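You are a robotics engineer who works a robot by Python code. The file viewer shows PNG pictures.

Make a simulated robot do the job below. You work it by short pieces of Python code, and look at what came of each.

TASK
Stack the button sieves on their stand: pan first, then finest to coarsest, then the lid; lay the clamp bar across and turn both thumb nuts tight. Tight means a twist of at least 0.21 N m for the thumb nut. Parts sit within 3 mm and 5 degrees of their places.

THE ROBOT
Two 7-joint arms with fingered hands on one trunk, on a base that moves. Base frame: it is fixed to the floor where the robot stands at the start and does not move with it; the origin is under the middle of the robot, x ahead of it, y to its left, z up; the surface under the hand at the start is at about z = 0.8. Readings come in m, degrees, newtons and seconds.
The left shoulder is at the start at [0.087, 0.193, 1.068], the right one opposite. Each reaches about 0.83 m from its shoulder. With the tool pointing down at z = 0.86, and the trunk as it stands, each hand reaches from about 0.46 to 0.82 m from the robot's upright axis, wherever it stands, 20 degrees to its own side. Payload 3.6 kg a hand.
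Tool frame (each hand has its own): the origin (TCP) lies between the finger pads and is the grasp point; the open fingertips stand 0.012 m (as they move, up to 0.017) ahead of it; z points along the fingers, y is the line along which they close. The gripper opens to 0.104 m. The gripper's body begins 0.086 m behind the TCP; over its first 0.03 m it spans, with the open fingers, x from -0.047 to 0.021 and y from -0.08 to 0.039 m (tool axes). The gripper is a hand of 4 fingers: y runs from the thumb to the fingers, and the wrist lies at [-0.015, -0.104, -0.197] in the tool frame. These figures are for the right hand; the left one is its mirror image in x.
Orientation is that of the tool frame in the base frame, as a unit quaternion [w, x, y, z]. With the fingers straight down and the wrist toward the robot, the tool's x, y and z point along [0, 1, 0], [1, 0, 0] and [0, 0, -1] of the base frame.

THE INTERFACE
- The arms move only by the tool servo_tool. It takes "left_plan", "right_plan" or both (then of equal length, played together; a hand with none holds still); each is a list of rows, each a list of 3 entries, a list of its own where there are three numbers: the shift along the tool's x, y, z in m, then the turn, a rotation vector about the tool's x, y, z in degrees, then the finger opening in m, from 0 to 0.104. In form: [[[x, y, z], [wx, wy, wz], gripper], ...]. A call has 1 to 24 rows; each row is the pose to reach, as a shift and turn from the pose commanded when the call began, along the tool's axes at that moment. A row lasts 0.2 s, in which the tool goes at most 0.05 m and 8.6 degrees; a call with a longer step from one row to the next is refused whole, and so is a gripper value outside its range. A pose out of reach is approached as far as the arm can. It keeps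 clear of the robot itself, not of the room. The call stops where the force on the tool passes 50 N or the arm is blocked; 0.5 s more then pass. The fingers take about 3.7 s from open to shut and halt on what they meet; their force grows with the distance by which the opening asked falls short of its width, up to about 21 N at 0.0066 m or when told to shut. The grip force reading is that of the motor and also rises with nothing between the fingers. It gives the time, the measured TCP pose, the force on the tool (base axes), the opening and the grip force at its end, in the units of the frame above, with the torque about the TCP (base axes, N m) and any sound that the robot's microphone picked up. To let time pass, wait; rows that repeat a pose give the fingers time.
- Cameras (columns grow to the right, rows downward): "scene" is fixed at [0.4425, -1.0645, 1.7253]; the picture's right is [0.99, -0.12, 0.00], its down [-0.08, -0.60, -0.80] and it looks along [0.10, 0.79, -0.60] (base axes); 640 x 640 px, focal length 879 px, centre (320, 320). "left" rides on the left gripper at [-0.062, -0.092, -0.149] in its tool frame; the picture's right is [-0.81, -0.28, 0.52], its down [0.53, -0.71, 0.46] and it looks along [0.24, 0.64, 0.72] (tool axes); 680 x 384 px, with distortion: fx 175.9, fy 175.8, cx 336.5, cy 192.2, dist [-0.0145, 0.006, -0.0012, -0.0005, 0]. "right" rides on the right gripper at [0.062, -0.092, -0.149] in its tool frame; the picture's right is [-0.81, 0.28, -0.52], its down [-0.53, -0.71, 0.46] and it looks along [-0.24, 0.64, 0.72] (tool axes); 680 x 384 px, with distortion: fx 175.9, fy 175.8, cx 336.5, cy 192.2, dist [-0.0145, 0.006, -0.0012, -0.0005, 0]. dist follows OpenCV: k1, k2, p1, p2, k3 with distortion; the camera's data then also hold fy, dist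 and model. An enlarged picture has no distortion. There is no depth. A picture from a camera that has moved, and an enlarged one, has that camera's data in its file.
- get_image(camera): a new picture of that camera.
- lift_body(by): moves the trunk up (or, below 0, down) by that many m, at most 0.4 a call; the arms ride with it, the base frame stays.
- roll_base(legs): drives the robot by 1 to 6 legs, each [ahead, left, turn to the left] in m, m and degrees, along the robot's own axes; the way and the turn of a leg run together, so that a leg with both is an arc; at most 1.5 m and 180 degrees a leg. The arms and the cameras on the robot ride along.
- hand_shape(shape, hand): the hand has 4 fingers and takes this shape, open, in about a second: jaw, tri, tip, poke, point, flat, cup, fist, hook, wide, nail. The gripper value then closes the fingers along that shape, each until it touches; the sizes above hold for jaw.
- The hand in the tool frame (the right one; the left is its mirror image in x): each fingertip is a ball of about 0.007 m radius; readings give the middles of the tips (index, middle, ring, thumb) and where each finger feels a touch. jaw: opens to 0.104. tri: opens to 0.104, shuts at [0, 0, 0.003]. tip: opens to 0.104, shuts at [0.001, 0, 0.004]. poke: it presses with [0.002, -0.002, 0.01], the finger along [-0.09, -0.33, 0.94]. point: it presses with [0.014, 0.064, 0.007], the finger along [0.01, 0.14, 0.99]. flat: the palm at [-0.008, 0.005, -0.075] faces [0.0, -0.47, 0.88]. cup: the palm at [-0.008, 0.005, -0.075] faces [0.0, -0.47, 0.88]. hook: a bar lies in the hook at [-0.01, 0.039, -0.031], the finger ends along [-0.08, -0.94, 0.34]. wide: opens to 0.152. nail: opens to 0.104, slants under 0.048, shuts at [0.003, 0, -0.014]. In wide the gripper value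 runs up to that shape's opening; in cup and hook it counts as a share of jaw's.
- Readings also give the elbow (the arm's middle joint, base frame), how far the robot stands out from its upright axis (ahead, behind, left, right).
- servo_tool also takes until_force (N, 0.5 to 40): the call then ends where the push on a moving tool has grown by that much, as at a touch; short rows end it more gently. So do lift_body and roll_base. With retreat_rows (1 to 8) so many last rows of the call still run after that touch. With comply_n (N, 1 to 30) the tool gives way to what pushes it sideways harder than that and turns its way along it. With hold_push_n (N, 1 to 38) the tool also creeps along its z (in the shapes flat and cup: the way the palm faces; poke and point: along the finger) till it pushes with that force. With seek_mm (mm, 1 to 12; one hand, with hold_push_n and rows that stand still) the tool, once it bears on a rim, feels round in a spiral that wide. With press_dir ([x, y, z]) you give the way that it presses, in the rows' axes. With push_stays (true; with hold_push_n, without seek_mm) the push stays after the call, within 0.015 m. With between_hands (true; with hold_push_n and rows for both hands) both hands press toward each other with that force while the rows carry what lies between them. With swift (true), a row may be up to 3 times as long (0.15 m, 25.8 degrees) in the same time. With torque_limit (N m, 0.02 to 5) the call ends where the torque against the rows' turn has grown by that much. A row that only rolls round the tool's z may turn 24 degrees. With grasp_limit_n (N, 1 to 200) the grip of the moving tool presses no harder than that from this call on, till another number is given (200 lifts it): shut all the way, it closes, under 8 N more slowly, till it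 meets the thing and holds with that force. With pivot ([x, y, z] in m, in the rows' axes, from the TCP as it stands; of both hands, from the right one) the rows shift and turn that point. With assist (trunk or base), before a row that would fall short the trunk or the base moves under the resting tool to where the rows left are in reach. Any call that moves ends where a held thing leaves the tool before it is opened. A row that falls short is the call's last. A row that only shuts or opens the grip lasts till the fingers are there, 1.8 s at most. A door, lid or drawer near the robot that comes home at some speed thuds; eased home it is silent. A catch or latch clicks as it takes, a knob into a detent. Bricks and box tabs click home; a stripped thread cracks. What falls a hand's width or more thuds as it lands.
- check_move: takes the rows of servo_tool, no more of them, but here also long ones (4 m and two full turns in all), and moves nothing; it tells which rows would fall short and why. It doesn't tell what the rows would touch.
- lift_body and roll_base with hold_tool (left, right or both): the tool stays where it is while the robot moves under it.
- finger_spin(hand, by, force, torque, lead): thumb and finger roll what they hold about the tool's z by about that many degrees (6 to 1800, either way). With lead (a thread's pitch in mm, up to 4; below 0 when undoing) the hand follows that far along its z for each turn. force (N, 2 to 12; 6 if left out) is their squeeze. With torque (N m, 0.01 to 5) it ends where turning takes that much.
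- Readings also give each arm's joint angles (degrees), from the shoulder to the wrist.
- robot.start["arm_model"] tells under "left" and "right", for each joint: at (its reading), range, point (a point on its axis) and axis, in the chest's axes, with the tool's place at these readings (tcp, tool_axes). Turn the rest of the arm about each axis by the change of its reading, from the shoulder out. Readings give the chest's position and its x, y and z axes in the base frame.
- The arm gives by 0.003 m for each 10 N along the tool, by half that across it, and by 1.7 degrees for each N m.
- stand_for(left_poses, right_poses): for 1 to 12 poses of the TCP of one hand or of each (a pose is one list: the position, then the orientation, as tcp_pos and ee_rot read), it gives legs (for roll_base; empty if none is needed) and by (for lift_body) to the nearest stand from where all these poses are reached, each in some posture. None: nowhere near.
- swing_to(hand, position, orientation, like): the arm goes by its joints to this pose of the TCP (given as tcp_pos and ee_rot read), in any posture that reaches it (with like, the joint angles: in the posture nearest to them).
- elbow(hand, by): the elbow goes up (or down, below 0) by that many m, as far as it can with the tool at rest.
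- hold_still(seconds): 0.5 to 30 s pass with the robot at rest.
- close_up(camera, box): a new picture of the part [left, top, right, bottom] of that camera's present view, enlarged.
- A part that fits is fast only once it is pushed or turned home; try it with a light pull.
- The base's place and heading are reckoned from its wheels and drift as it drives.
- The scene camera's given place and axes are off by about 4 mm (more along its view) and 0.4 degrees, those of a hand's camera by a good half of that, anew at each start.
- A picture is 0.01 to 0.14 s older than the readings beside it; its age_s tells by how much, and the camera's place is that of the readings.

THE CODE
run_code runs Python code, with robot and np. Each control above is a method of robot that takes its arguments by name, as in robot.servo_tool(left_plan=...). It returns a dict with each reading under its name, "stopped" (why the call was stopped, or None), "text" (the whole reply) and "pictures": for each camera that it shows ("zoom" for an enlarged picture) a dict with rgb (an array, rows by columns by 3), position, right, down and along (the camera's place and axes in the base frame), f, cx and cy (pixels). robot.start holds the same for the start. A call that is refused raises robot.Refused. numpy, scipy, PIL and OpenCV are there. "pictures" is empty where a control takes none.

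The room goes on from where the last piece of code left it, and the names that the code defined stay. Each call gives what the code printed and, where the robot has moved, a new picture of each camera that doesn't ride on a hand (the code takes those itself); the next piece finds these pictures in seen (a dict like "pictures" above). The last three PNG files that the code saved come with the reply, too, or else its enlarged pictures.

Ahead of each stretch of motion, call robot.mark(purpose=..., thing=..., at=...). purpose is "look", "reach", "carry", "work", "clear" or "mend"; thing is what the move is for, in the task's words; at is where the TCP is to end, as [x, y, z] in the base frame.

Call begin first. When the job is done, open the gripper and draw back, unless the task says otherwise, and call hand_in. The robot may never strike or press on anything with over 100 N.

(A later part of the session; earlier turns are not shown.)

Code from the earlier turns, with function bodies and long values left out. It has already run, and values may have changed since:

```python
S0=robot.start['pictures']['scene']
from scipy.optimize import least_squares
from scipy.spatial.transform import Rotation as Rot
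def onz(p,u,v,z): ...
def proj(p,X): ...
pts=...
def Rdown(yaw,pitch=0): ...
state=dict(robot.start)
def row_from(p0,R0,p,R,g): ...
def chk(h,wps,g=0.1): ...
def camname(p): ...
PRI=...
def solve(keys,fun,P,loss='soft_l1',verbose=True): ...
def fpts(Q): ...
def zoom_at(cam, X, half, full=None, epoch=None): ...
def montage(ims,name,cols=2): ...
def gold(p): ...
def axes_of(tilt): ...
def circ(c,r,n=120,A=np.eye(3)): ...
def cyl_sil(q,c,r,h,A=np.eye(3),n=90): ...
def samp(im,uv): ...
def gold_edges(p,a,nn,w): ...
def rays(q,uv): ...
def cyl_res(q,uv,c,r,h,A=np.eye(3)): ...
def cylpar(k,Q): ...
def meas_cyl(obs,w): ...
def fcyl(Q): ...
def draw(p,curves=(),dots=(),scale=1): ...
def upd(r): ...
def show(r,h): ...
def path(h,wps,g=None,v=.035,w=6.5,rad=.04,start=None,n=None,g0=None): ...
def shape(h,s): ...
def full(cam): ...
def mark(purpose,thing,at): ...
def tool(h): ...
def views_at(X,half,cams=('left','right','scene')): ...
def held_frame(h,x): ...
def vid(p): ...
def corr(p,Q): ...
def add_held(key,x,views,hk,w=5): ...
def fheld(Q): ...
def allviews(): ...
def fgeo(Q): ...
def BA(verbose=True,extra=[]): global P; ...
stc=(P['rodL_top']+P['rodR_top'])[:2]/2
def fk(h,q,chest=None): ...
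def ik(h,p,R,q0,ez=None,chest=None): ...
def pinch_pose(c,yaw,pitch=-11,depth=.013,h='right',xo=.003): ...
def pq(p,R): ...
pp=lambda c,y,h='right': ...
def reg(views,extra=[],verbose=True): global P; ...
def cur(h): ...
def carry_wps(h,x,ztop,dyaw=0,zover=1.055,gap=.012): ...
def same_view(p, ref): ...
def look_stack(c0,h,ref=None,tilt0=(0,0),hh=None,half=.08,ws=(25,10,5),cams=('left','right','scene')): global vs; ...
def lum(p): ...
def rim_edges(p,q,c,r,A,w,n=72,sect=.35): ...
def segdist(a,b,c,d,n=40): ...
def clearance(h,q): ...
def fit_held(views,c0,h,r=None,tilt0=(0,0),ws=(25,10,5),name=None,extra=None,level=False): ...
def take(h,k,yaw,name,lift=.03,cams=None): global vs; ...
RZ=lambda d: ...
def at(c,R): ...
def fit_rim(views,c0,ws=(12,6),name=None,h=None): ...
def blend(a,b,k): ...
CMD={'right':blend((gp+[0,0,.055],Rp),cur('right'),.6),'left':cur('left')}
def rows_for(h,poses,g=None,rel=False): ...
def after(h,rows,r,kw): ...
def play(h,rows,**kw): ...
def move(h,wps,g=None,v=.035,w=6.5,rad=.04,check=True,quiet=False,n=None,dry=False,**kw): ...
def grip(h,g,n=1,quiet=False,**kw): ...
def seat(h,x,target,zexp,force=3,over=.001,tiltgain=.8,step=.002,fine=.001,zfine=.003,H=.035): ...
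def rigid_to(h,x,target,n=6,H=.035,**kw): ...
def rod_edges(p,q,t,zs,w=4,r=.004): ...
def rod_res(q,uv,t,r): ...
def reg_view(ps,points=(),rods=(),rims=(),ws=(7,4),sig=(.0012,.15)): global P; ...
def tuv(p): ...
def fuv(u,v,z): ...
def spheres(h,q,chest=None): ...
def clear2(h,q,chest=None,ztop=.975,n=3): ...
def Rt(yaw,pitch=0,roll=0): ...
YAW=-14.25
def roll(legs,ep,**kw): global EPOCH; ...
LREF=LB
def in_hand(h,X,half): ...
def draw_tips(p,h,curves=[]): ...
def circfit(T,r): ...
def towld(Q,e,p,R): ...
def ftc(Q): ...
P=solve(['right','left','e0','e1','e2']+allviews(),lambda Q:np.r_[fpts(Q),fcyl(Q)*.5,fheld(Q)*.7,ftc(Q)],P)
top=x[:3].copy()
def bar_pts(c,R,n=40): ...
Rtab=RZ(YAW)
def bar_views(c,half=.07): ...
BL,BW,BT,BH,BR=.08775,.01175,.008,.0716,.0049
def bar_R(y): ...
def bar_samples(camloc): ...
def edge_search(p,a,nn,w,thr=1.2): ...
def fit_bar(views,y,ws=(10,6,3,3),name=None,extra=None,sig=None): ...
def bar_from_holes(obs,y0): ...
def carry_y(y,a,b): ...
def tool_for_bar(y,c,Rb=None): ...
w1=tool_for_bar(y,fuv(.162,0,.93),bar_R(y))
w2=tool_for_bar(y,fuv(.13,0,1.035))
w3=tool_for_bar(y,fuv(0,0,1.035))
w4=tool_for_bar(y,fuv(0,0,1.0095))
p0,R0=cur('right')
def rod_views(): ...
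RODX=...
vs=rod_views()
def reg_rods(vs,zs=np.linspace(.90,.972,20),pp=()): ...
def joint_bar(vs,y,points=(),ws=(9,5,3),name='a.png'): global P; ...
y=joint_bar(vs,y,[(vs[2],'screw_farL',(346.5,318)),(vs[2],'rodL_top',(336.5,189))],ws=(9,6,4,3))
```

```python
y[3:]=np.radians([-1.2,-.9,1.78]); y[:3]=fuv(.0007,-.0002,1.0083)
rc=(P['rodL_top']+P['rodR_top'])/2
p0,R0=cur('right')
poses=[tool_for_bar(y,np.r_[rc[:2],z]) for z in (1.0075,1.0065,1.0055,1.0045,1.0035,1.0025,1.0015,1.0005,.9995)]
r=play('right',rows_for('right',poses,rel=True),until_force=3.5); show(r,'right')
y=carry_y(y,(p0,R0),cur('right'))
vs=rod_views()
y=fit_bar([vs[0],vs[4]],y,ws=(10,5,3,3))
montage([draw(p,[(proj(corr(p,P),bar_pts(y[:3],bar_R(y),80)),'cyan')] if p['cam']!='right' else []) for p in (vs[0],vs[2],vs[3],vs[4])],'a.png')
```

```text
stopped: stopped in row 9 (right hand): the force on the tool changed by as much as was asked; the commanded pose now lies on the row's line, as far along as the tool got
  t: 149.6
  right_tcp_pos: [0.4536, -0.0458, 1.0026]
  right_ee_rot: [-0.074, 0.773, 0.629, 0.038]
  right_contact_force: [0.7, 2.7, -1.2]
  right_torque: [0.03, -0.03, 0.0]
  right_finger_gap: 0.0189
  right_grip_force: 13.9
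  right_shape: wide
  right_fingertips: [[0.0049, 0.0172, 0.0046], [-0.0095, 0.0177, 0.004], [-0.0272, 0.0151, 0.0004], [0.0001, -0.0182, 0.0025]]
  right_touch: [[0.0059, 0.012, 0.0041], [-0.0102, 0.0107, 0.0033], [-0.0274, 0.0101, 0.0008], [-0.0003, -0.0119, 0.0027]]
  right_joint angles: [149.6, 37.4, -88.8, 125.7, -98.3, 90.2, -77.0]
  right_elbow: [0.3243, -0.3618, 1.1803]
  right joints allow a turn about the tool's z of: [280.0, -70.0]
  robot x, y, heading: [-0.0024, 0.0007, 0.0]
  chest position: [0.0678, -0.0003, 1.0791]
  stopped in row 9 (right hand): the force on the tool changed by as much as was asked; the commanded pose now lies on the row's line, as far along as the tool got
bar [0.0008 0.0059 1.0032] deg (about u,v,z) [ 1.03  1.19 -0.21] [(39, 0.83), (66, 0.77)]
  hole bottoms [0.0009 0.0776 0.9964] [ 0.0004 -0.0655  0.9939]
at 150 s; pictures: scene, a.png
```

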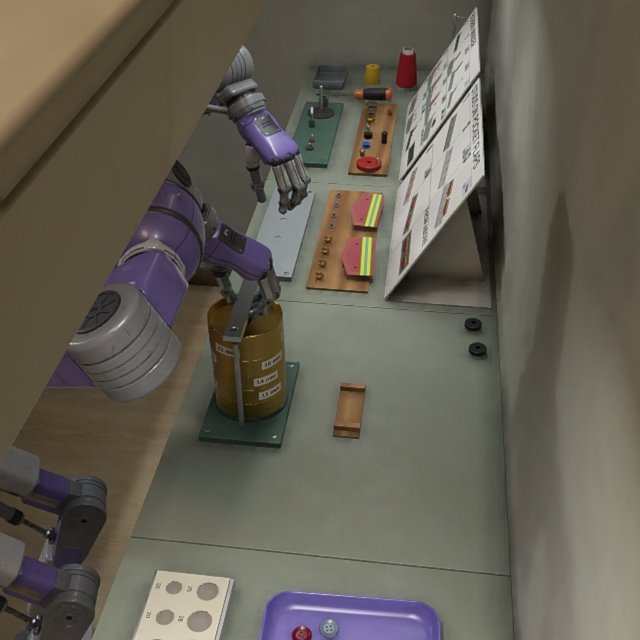

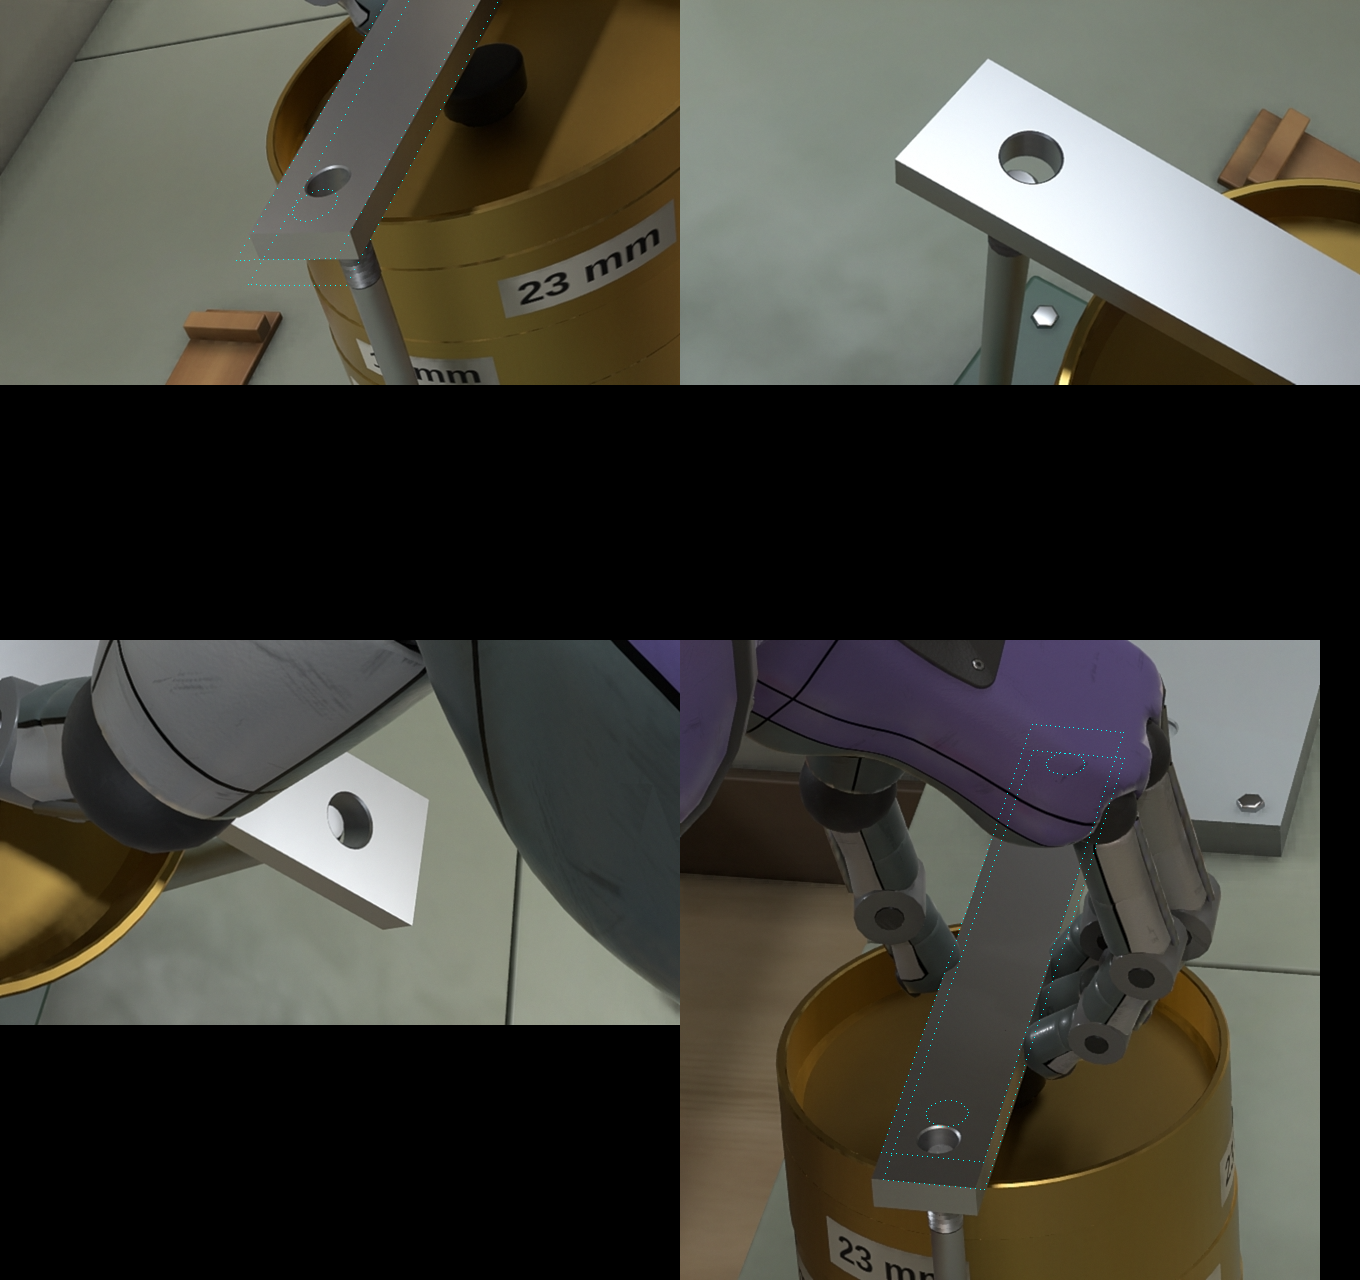

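```python
y0=np.r_[fuv(.0005,-.001,1.002),.03,.0,0]
y=least_squares(lambda y:np.concatenate([proj(corr(p,P),y[:3]+bar_R(y)@[0,s*BH,0])[0]-uv for p,s,uv in [(vs[0],1,(328,181)),(vs[4],-1,(259,499))]]+[(y-y0)*[300,300,300,20,50,20]]),y0,x_scale=[1e-3]*3+[1e-2]*3).x
y=fit_bar([vs[0],vs[4]],y,ws=(5,3,3))
y=joint_bar(vs,y,[(vs[2],'screw_farL',(364.5,316)),(vs[2],'rodL_top',(338,185))],ws=(12,6,4,3))
```

```text
bar [ 0.0006 -0.0013  1.0023] deg (about u,v,z) [ 1.82 -0.11 -0.42] [(56, 0.3), (82, 0.6)]
  hole bottoms [0.0011 0.0705 0.9966] [ 0.0001 -0.0726  0.9921]
[-0.     -0.002  -0.0001 -0.0003 -0.0006  0.0003] [ 0.001  -0.0001  0.0005 -0.001   0.0025 -0.0006]
bar [ 0.0006 -0.0013  1.0024] deg (about u,v,z) [ 1.87 -0.27 -0.52] [(56, 0.29), (53, 0.82), (34, 0.57), (76, 0.71)]
  hole bottom - rod top, mm [ 1.3056 -1.0464  0.9848] [ 0.0891 -0.8788 -3.6551]
at 150 s; pictures: a.png
```

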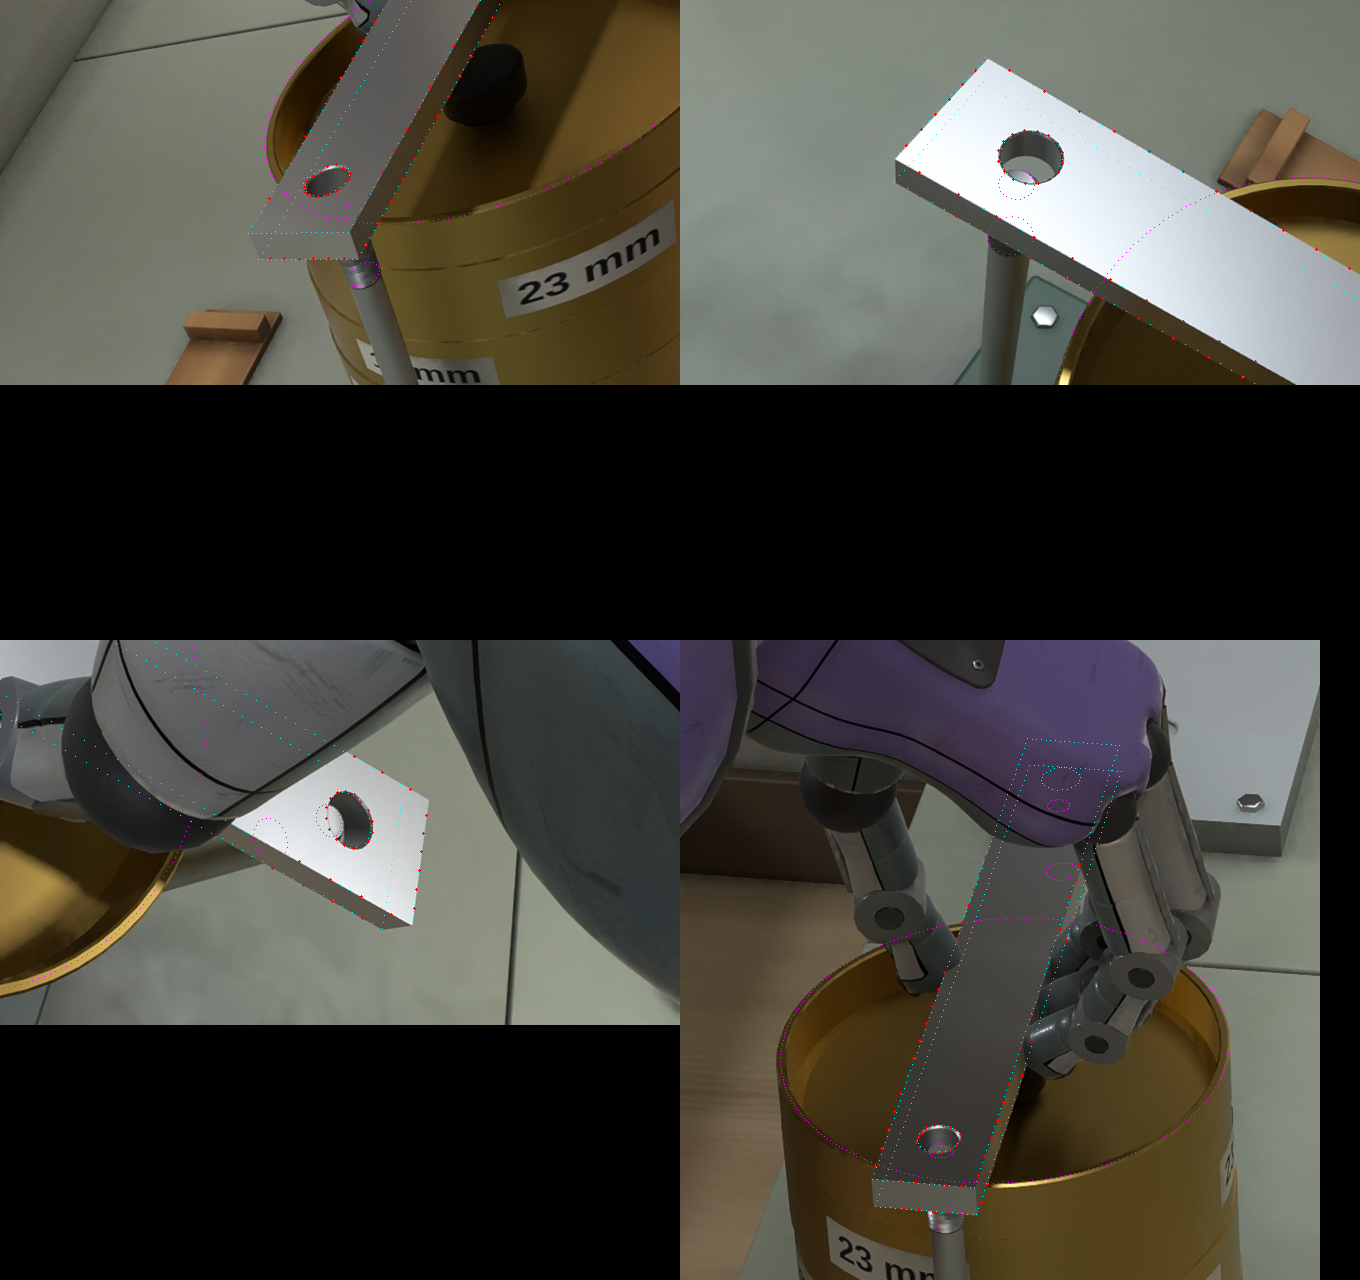

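```python
p0,R0=cur('right')
tilt=lambda a:RZ(YAW+.05)@Rot.from_euler('x',a,degrees=True).as_matrix()
tg=lambda z:fuv(-.0001,.0001,z)
poses=[tool_for_bar(y,tg(z),tilt(a)) for z,a in [(1.0024,1.85),(1.0024,1.85),(1.0017,1.3),(1.001,.8),(1.0002,.4),(.9992,.4),(.998,.4)]]
r=play('right',rows_for('right',poses,rel=True),until_force=7); show(r,'right')
y=carry_y(y,(p0,R0),cur('right'))
vs=rod_views()
y=fit_bar([vs[0],vs[4]],y,ws=(7,5,3,3))
montage([draw(p,[(proj(corr(p,P),bar_pts(y[:3],bar_R(y),80)),'cyan')] if p['cam']!='right' else []) for p in (vs[0],vs[2],vs[3],vs[4])],'a.png')
```

```text
measured - commanded mm [-0.3 -1.2  1.2] deg [ 0.37  0.02 -0.09]
stopped: None
  t: 151.3
  right_tcp_pos: [0.453, -0.0454, 0.9994]
  right_ee_rot: [-0.071, 0.771, 0.632, 0.028]
  right_contact_force: [-0.4, -1.0, -1.8]
  right_torque: [0.0, -0.03, 0.02]
  right_finger_gap: 0.0189
  right_grip_force: 14.5
  right_shape: wide
  right_fingertips: [[0.0049, 0.0172, 0.0046], [-0.0095, 0.0177, 0.004], [-0.0272, 0.0151, 0.0004], [0.0001, -0.0182, 0.0025]]
  right_touch: [[0.0058, 0.0125, 0.005], [-0.0098, 0.0111, 0.0049], [-0.0264, 0.0102, -0.0004], [0.0003, -0.0118, 0.003]]
  right_joint angles: [149.3, 36.6, -89.1, 125.3, -98.1, 90.5, -77.7]
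  right_elbow: [0.3249, -0.3555, 1.1819]
  right joints allow a turn about the tool's z of: [280.0, -70.0]
  robot x, y, heading: [-0.0024, 0.0007, 0.0]
  chest position: [0.0677, -0.0006, 1.0791]
bar [-0.0005 -0.0004  0.9983] deg (about u,v,z) [-0.89  0.8  -0.15] [(63, 0.27), (87, 0.54)]
  hole bottoms [-0.0004  0.0711  0.9892] [-0.0007 -0.0721  0.9914]
at 151 s; pictures: scene, a.png
```

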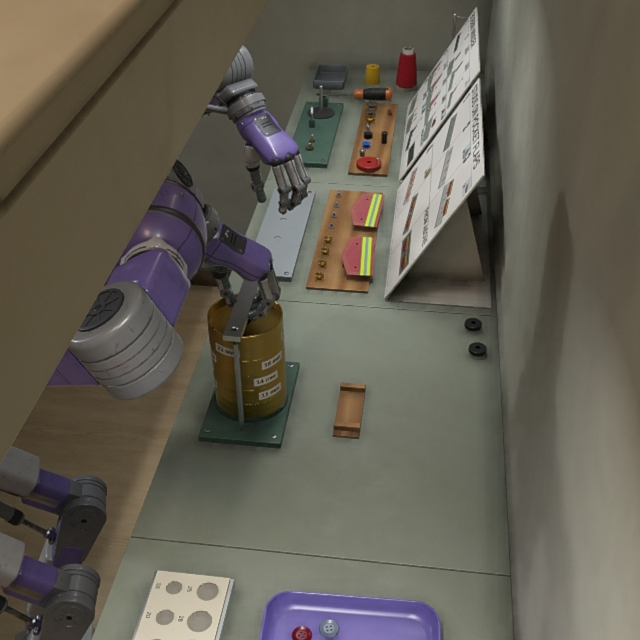

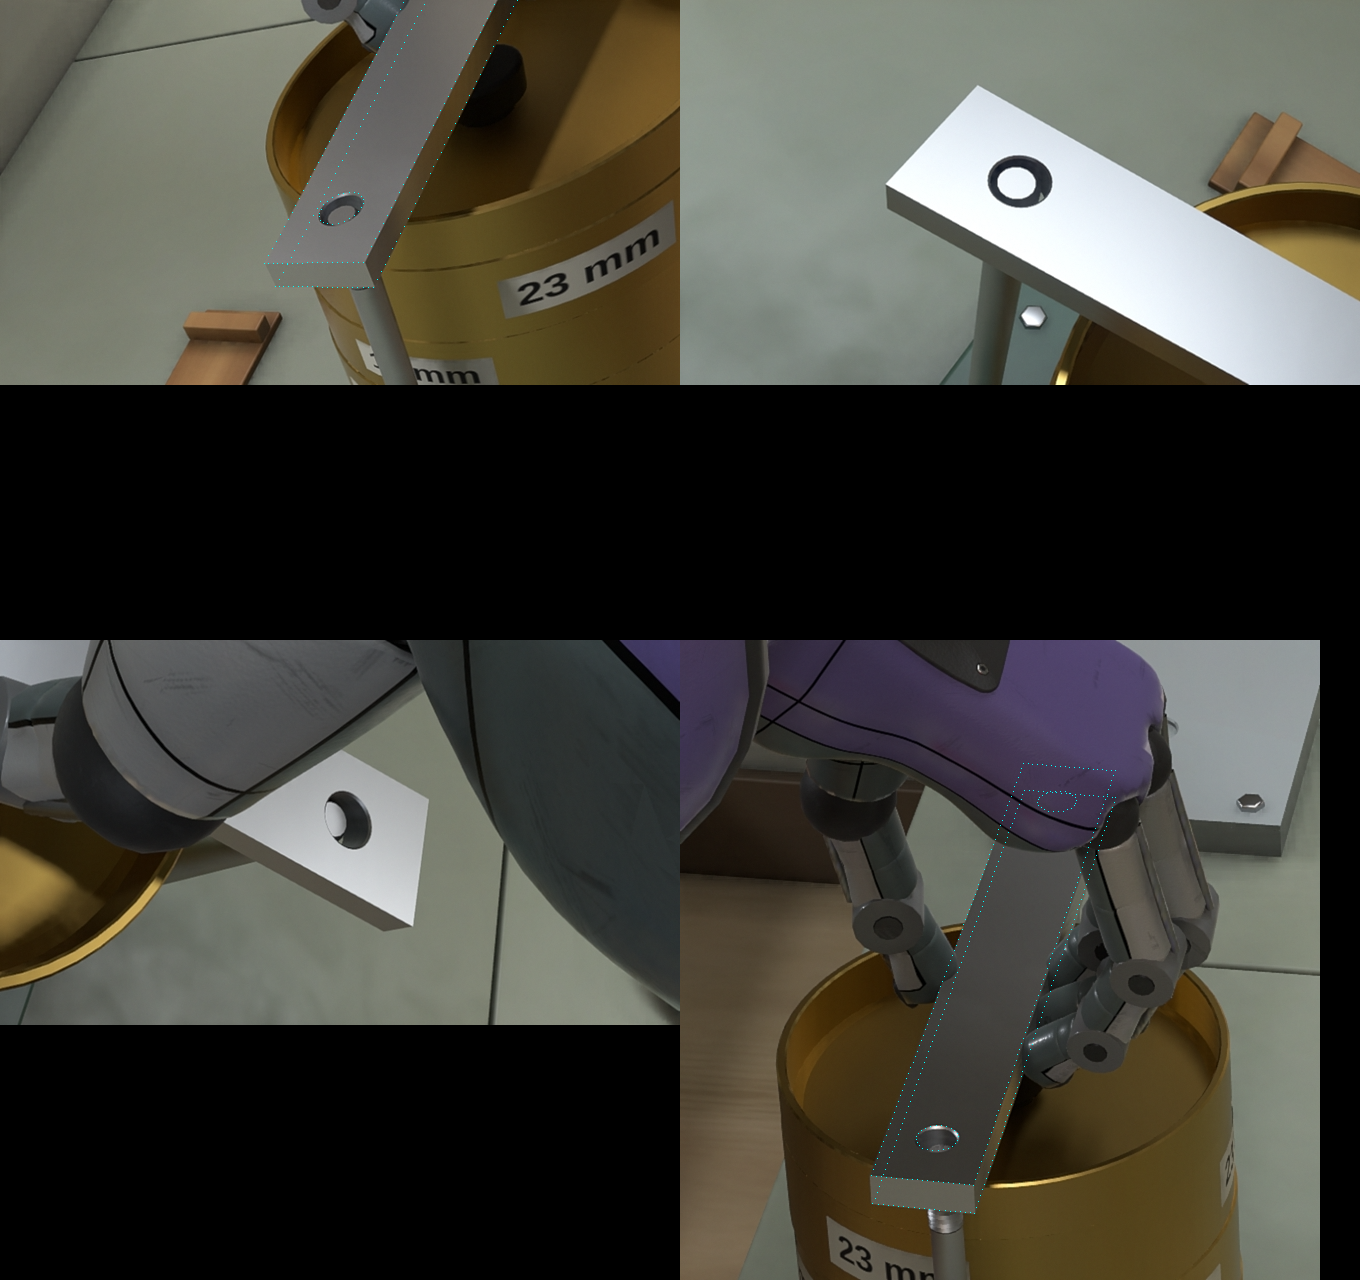

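```python
p0,R0=cur('right')
poses=[tool_for_bar(y,fuv(-.0002,-.0002,z),tilt(a)) for z,a in [(.997,-.6),(.9945,-.3),(.992,-.2),(.9895,-.2),(.987,-.2),(.985,-.2),(.9835,-.2),(.9825,-.2),(.9815,-.2),(.9805,-.2)]]
r=play('right',rows_for('right',poses,rel=True),until_force=7); show(r,'right')
y=carry_y(y,(p0,R0),cur('right'))
vs=rod_views()
y=fit_bar([vs[0],vs[4]],y,ws=(7,5,3,3))
montage([draw(p,[(proj(corr(p,P),bar_pts(y[:3],bar_R(y),80)),'cyan')] if p['cam']!='right' else []) for p in (vs[0],vs[2],vs[3],vs[4])],'a.png')
```

```text
measured - commanded mm [ 0.  -1.   1.8] deg [0.2  0.23 0.25]
stopped: None
  t: 153.7
  right_tcp_pos: [0.4535, -0.0456, 0.9826]
  right_ee_rot: [-0.07, 0.768, 0.636, 0.035]
  right_contact_force: [0.7, -0.2, 1.4]
  right_torque: [-0.05, -0.02, 0.02]
  right_finger_gap: 0.0189
  right_grip_force: 13.9
  right_shape: wide
  right_fingertips: [[0.0049, 0.0172, 0.0046], [-0.0095, 0.0177, 0.004], [-0.0272, 0.0151, 0.0004], [0.0001, -0.0182, 0.0025]]
  right_touch: [[0.0058, 0.0121, 0.0036], [-0.0098, 0.0109, 0.0035], [-0.0266, 0.0103, 0.0009], [-0.0002, -0.0127, 0.0032]]
  right_joint angles: [147.3, 37.2, -90.2, 127.3, -101.4, 89.2, -76.3]
  right_elbow: [0.3305, -0.3581, 1.1761]
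  right joints allow a turn about the tool's z of: [280.0, -70.0]
  robot x, y, heading: [-0.0024, 0.0007, 0.0]
  chest position: [0.0676, -0.0006, 1.0792]
bar [ 0.0001 -0.0003  0.9819] deg (about u,v,z) [-0.09 -0.06  0.14] [(67, 0.3), (80, 0.44)]
  hole bottoms [-0.      0.0713  0.9738] [ 0.0003 -0.0719  0.974 ]
at 154 s; pictures: scene, a.png
```

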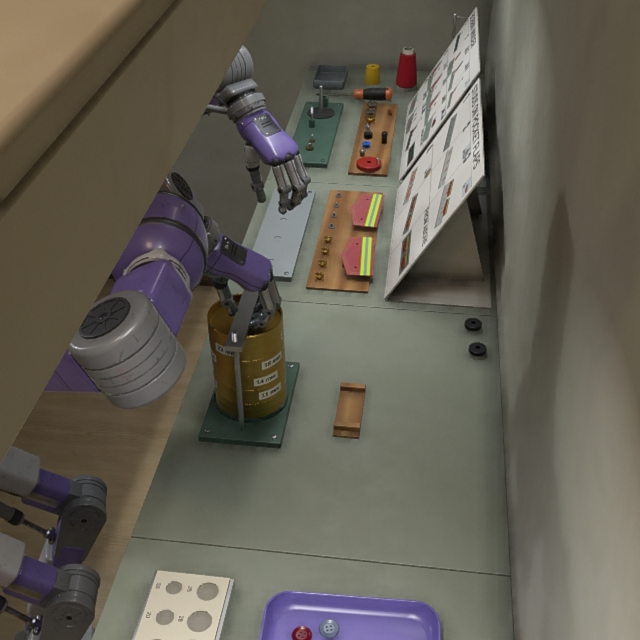

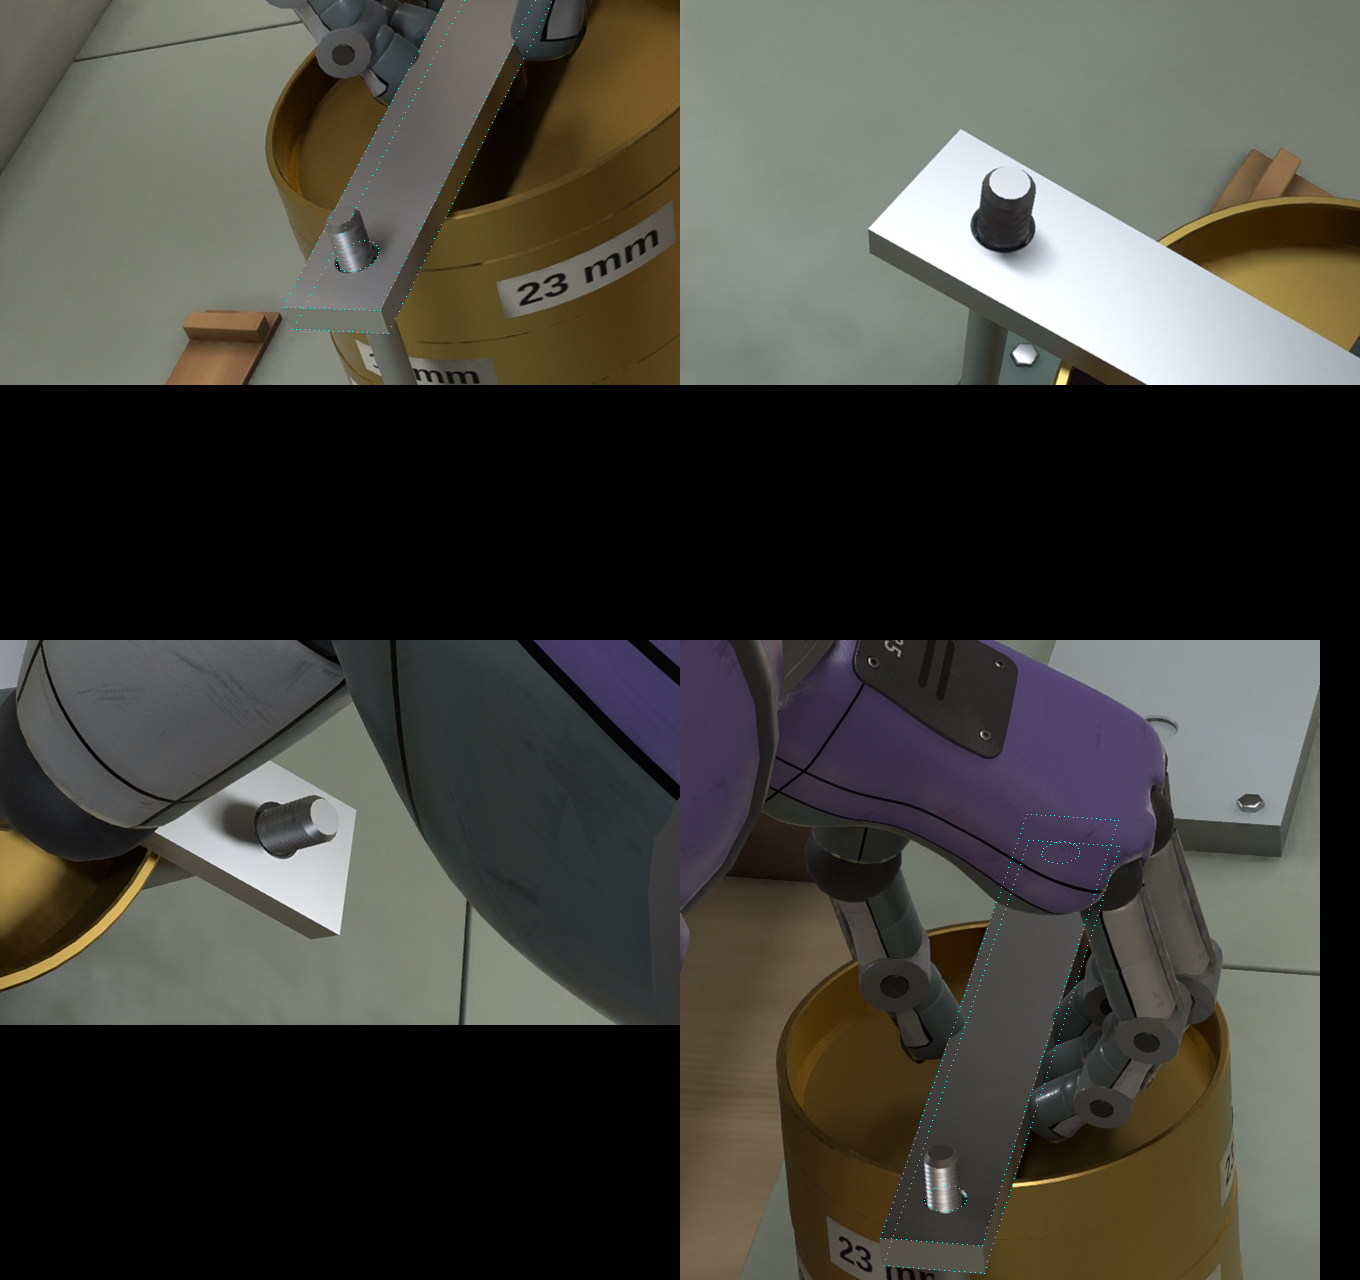

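```python
YBAR=y.copy()
RSB=np.array([.55,-.35,.895]); RRSB=Rdown(-8,-12)
mark('clear','clamp bar',RSB)
grip('right',.04,quiet=True)
p0,Rc=CMD['right']
r=move('right',[(np.r_[p0[:2],1.04],Rc),(np.array([.50,-.2,1.035]),Rdown(-8,-5)),(RSB,RRSB)],rad=.03)
Lf=full('left'); a=same_view(zoom_at('left',top-[0,0,.03],.11,Lf),LREF); 
LrodL=same_view(zoom_at('left',P['rodL_top'],.01,Lf),LREF); LrodR=same_view(zoom_at('left',P['rodR_top'],.01,Lf),LREF)
Srod=zoom_at('scene',np.r_[stc,.99],.05)
montage([a['rgb'],LrodL['rgb'],Srod['rgb']],'b.png')
mark('reach','thumb nut',P['nut2'])
r=shape('left','tip'); show(r,'left')
pl,Rl_=cur('left')
vl=[zoom_at('left',pl+[0,0,.02],.07,full('left')),zoom_at('scene',pl+[0,0,.04],.09)]
montage([draw_tips(p,'left') for p in vl],'a.png')
```

```text
measured - commanded mm [ 0.1 -0.3 -0.6] deg [-0.01  0.32  0.18]
  measured - commanded mm [-1.8  0.4 -0.9] deg [-0.05  0.04 -0.05]
stopped: None
  t: 158.5
  right_tcp_pos: [0.5478, -0.3531, 0.8944]
  right_ee_rot: [0.079, 0.751, 0.652, 0.068]
  right_contact_force: [0.7, 1.2, 0.2]
  right_torque: [0.0, 0.0, -0.01]
  right_finger_gap: 0.0374
  right_grip_force: 0.0
  right_shape: wide
  right_fingertips: [[0.006, 0.0274, 0.0043], [-0.0113, 0.0261, 0.0041], [-0.0273, 0.0272, -0.0006], [0.0003, -0.0261, 0.0036]]
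  right_joint angles: [132.8, 81.8, -99.6, 118.6, -129.1, 56.2, -122.4]
  right_elbow: [0.1552, -0.4969, 1.0729]
  right joints allow a turn about the tool's z of: [320.0, -20.0]
  robot x, y, heading: [-0.0024, 0.0007, 0.0]
  chest position: [0.0676, -0.0006, 1.0796]
stopped: None
  t: 159.4
  left_tcp_pos: [0.5118, 0.1851, 1.03]
  left_ee_rot: [0.041, 0.945, 0.326, 0.014]
  left_contact_force: [-0.1, -0.2, 0.0]
  left_torque: [0.0, 0.03, 0.01]
  left_finger_gap: 0.0911
  left_grip_force: 0.0
  left_shape: tip
  left_fingertips: [[-0.0008, 0.0584, 0.0036], [0.0096, -0.0044, -0.0452], [0.0247, -0.0078, -0.0511], [-0.0002, -0.0577, 0.0024]]
  left_joint angles: [120.6, 60.4, -56.5, 105.9, 100.6, -77.7, -4.6]
  left_elbow: [0.2559, 0.4481, 1.0726]
  robot x, y, heading: [-0.0024, 0.0007, 0.0]
  chest position: [0.0676, -0.0006, 1.0796]
at 160 s; pictures: scene, b.png, a.png
```

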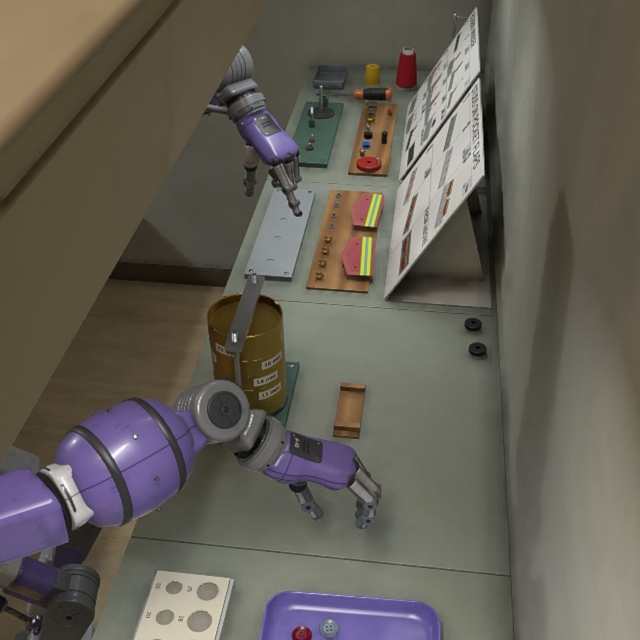

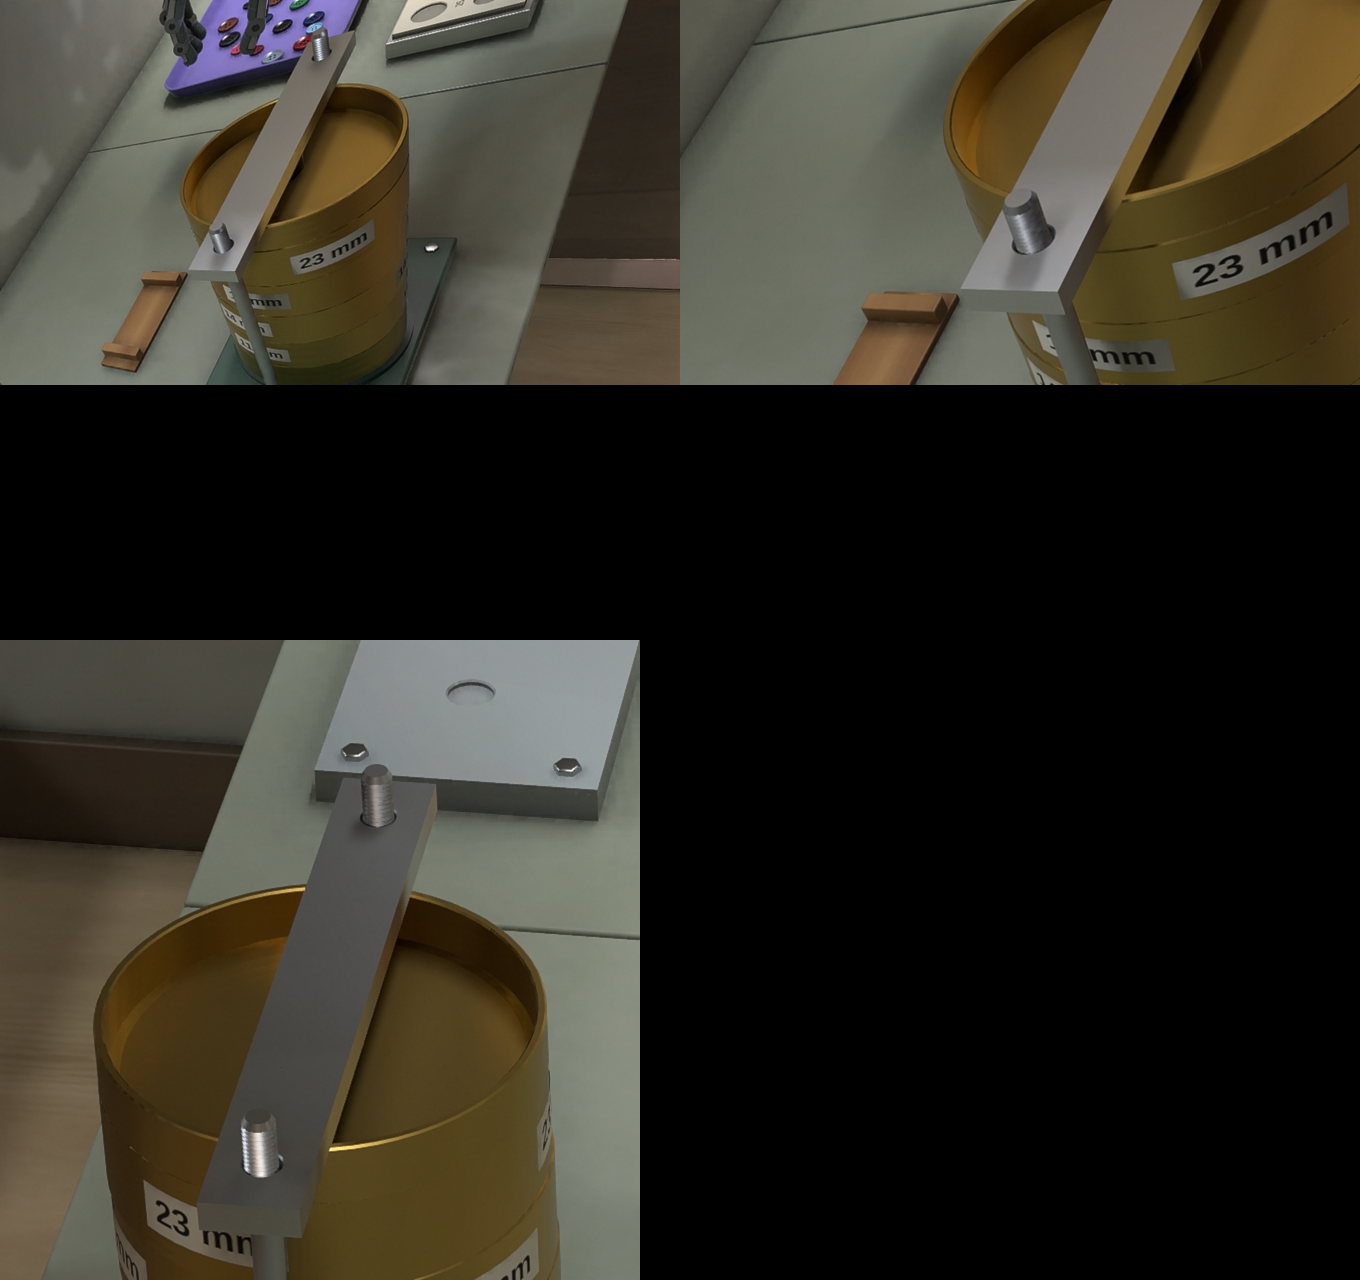

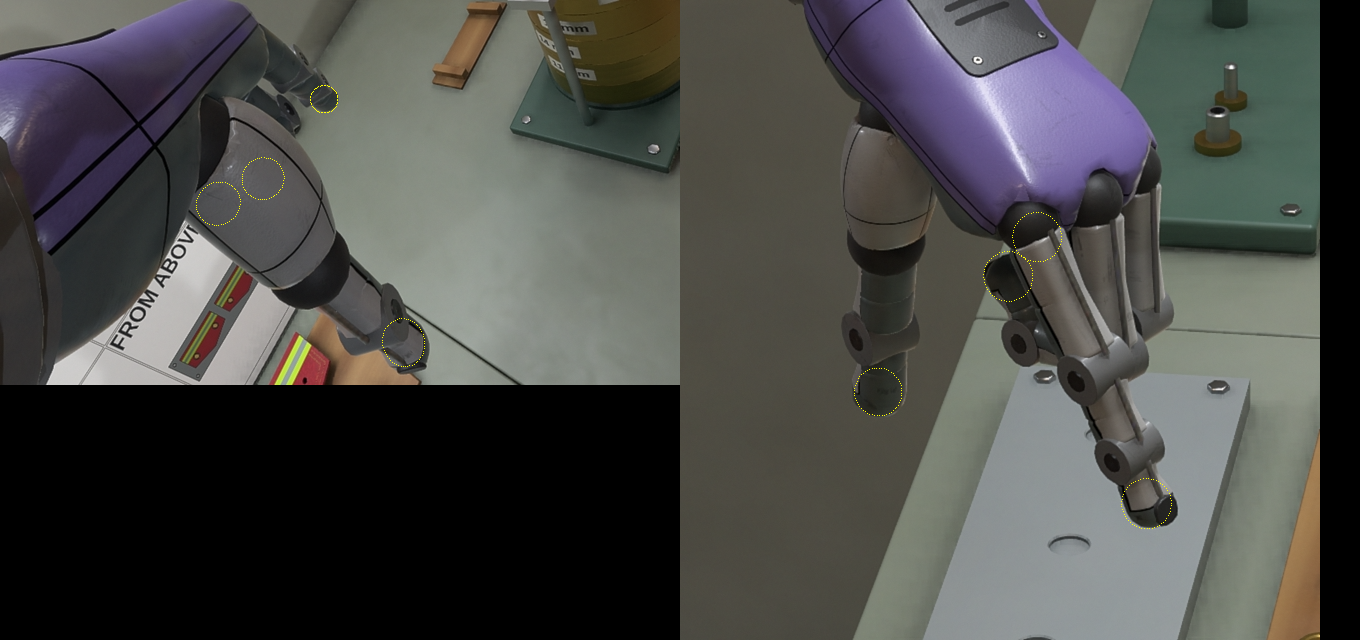

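```python
CA0=np.array([[0.8254,0,-0.5645],[0,1,0],[0.5645,0,0.8254]]).T
def chest_at(bx,by,hd): return (np.array([bx,by,0])+RZ(hd)@[.07,0,1.08],RZ(hd)@CA0)
print('edge',tuv(onz(corr(S0,P),225,297,.7995)),tuv(onz(corr(S0,P),132,539,.7995)))
ql=np.array(state['left_joint angles'])
for b in [(.125,.03,-14.25),(.14,.04,-14.25),(.13,0,-14.25)]:
    ch=chest_at(*b); print(b,tuv(np.array([b[0],b[1],0])))
    for k in('nut2','nut1'):
        for yr in (35,50,62):
            R=Rt(YAW+yr,-5,0); p=np.r_[P[k][:2],.8097]-R@[0,0,.0035]
            q,e,el=ik('left',p,R,np.array([120,20,-90,70,50,-80,90.]),ez=1.06,chest=ch); print('  ',k,yr,q,e,el,clear2('left',q,ch,.982,2))
for b in [(.01,.06,-14.25),(-.02,.07,-14.25)]:
    ch=chest_at(*b); print(b)
    for k in('rodL_top','rodR_top'):
        for yw in (-70,-40,-14,10):
            q,e,el=ik('left',P[k]+[0,0,.01],Rdown(yw),np.array([130,30,-80,120,70,-90,70.]),ez=1.13,chest=ch); print('  ',k,yw,q,e,el)
```

```text
edge [-0.1037  0.2787  0.7995] [-0.1066 -0.282   0.7995]
(0.125, 0.03, -14.25) [-0.3356 -0.0134  0.    ]
   nut2 35 [ 124.   29. -102.   79.   49.  -77.   94.] 0.0 [0.565 0.248 1.06 ] [(0.147, 'fore0.12', 'rodL'), (0.15, 'fore0.12', 'stack')]
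   nut2 50 [ 124.   23. -103.   71.   52.  -86.  104.] 0.0 [0.569 0.213 1.06 ] [(0.142, 'fore0.12', 'stack'), (0.145, 'fore0.12', 'rodL')]
   nut2 62 [ 124.   17. -104.   62.   57.  -91.  110.] 0.0 [0.569 0.181 1.06 ] [(0.126, 'elbow', 'rodL'), (0.136, 'fore0.12', 'stack')]
   nut1 35 [ 124.   39. -102.   82.   48.  -73.   90.] 0.0 [0.552 0.299 1.06 ] [(0.183, 'fore0.12', 'rodL'), (0.189, 'fore0.09', 'rodL')]
   nut1 50 [ 124.   33. -102.   76.   50.  -83.  100.] 0.0 [0.561 0.267 1.06 ] [(0.173, 'fore0.12', 'rodL'), (0.18, 'fore0.12', 'stack')]
   nut1 62 [ 124.   27. -103.   68.   54.  -89.  107.] 0.0 [0.566 0.239 1.06 ] [(0.169, 'fore0.12', 'rodL'), (0.171, 'elbow', 'rodL')]
(0.14, 0.04, -14.25) [-0.3235 -0.      0.    ]
   nut2 35 [ 124.   29. -102.   82.   48.  -80.   97.] 0.0 [0.58  0.257 1.06 ] [(0.156, 'fore0.12', 'rodL'), (0.159, 'fore0.09', 'stack')]
   nut2 50 [ 124.   23. -102.   74.   52.  -88.  106.] 0.0 [0.584 0.222 1.06 ] [(0.151, 'fore0.12', 'stack'), (0.154, 'fore0.12', 'rodL')]
   nut2 62 [ 124.   17. -103.   65.   56.  -93.  113.] 0.0 [0.584 0.192 1.06 ] [(0.142, 'elbow', 'rodL'), (0.145, 'fore0.12', 'stack')]
   nut1 35 [ 124.   39. -102.   86.   47.  -76.   92.] 0.0 [0.567 0.31  1.06 ] [(0.189, 'fore0.12', 'rodL'), (0.193, 'fore0.09', 'rodL')]
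   nut1 50 [ 124.   33. -102.   80.   50.  -85.  103.] 0.0 [0.576 0.278 1.06 ] [(0.179, 'fore0.12', 'rodL'), (0.186, 'fore0.12', 'stack')]
   nut1 62 [ 124.   28. -102.   72.   54.  -92.  110.] 0.0 [0.581 0.251 1.06 ] [(0.18, 'fore0.12', 'rodL'), (0.183, 'fore0.12', 'stack')]
(0.13, 0, -14.25) [-0.3234 -0.0413  0.    ]
   nut2 35 [ 124.   35. -102.   84.   48.  -77.   94.] 0.0 [0.564 0.247 1.06 ] [(0.149, 'fore0.12', 'rodL'), (0.152, 'fore0.12', 'stack')]
   nut2 50 [ 124.   28. -102.   77.   51.  -86.  104.] 0.0 [0.571 0.214 1.06 ] [(0.139, 'fore0.12', 'stack'), (0.144, 'fore0.12', 'rodL')]
   nut2 62 [ 124.   23. -103.   69.   55.  -92.  111.] 0.0 [0.574 0.185 1.06 ] [(0.131, 'elbow', 'rodL'), (0.138, 'fore0.12', 'stack')]
   nut1 35 [ 124.   44. -101.   86.   47.  -73.   89.] 0.0 [0.547 0.295 1.06 ] [(0.178, 'fore0.12', 'rodL'), (0.186, 'fore0.09', 'rodL')]
   nut1 50 [ 124.   38. -102.   80.   49.  -83.  100.] 0.0 [0.558 0.265 1.06 ] [(0.171, 'fore0.12', 'rodL'), (0.178, 'fore0.12', 'stack')]
   nut1 62 [ 124.   33. -102.   74.   52.  -89.  107.] 0.0 [0.566 0.238 1.06 ] [(0.169, 'fore0.12', 'rodL'), (0.171, 'fore0.12', 'stack')]
(0.01, 0.06, -14.25)
   rodL_top -70 [141.  54. -82. 121. 101. -67.  14.] 0.0 [0.39  0.406 1.13 ]
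   rodL_top -40 [139.  50. -77. 128.  82. -81.  55.] 0.0 [0.402 0.388 1.13 ]
   rodL_top -14 [ 137.   41.  -74.  129.   75. -101.   84.] 0.0 [0.424 0.345 1.13 ]
   rodL_top 10 [ 139.   33.  -77.  125.   77. -115.  109.] 0.0 [0.435 0.301 1.146]
   rodR_top -70 [135.  28. -77. 113.  87. -72.  33.] 0.0 [0.445 0.272 1.13 ]
   rodR_top -40 [135.  21. -74. 117.  73. -90.  69.] 0.0 [0.448 0.237 1.13 ]
   rodR_top -14 [ 134.   12.  -73.  113.   69. -109.   94.] 0.0 [0.446 0.189 1.13 ]
   rodR_top 10 [ 142.    6.  -81.  106.   77. -115.  117.] 0.1 [0.431 0.157 1.167]
(-0.02, 0.07, -14.25)
   rodL_top -70 [140.  51. -83. 114. 101. -67.  10.] 0.0 [0.37  0.401 1.13 ]
   rodL_top -40 [138.  48. -79. 122.  81. -79.  51.] 0.0 [0.378 0.387 1.13 ]
   rodL_top -14 [137.  40. -76. 123.  73. -98.  79.] 0.0 [0.397 0.349 1.13 ]
   rodL_top 10 [ 136.   32.  -76.  119.   72. -115.  102.] 0.0 [0.411 0.303 1.131]
   rodR_top -70 [135.  26. -78. 106.  88. -70.  27.] 0.0 [0.416 0.274 1.13 ]
   rodR_top -40 [135.  21. -76. 110.  72. -87.  64.] 0.0 [0.418 0.245 1.13 ]
   rodR_top -14 [ 134.   13.  -75.  107.   67. -105.   88.] 0.0 [0.416 0.2   1.13 ]
   rodR_top 10 [ 139.    6.  -80.  100.   71. -115.  110.] 0.0 [0.404 0.163 1.152]
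at 160 s; pictures: none, as the robot has not moved
```

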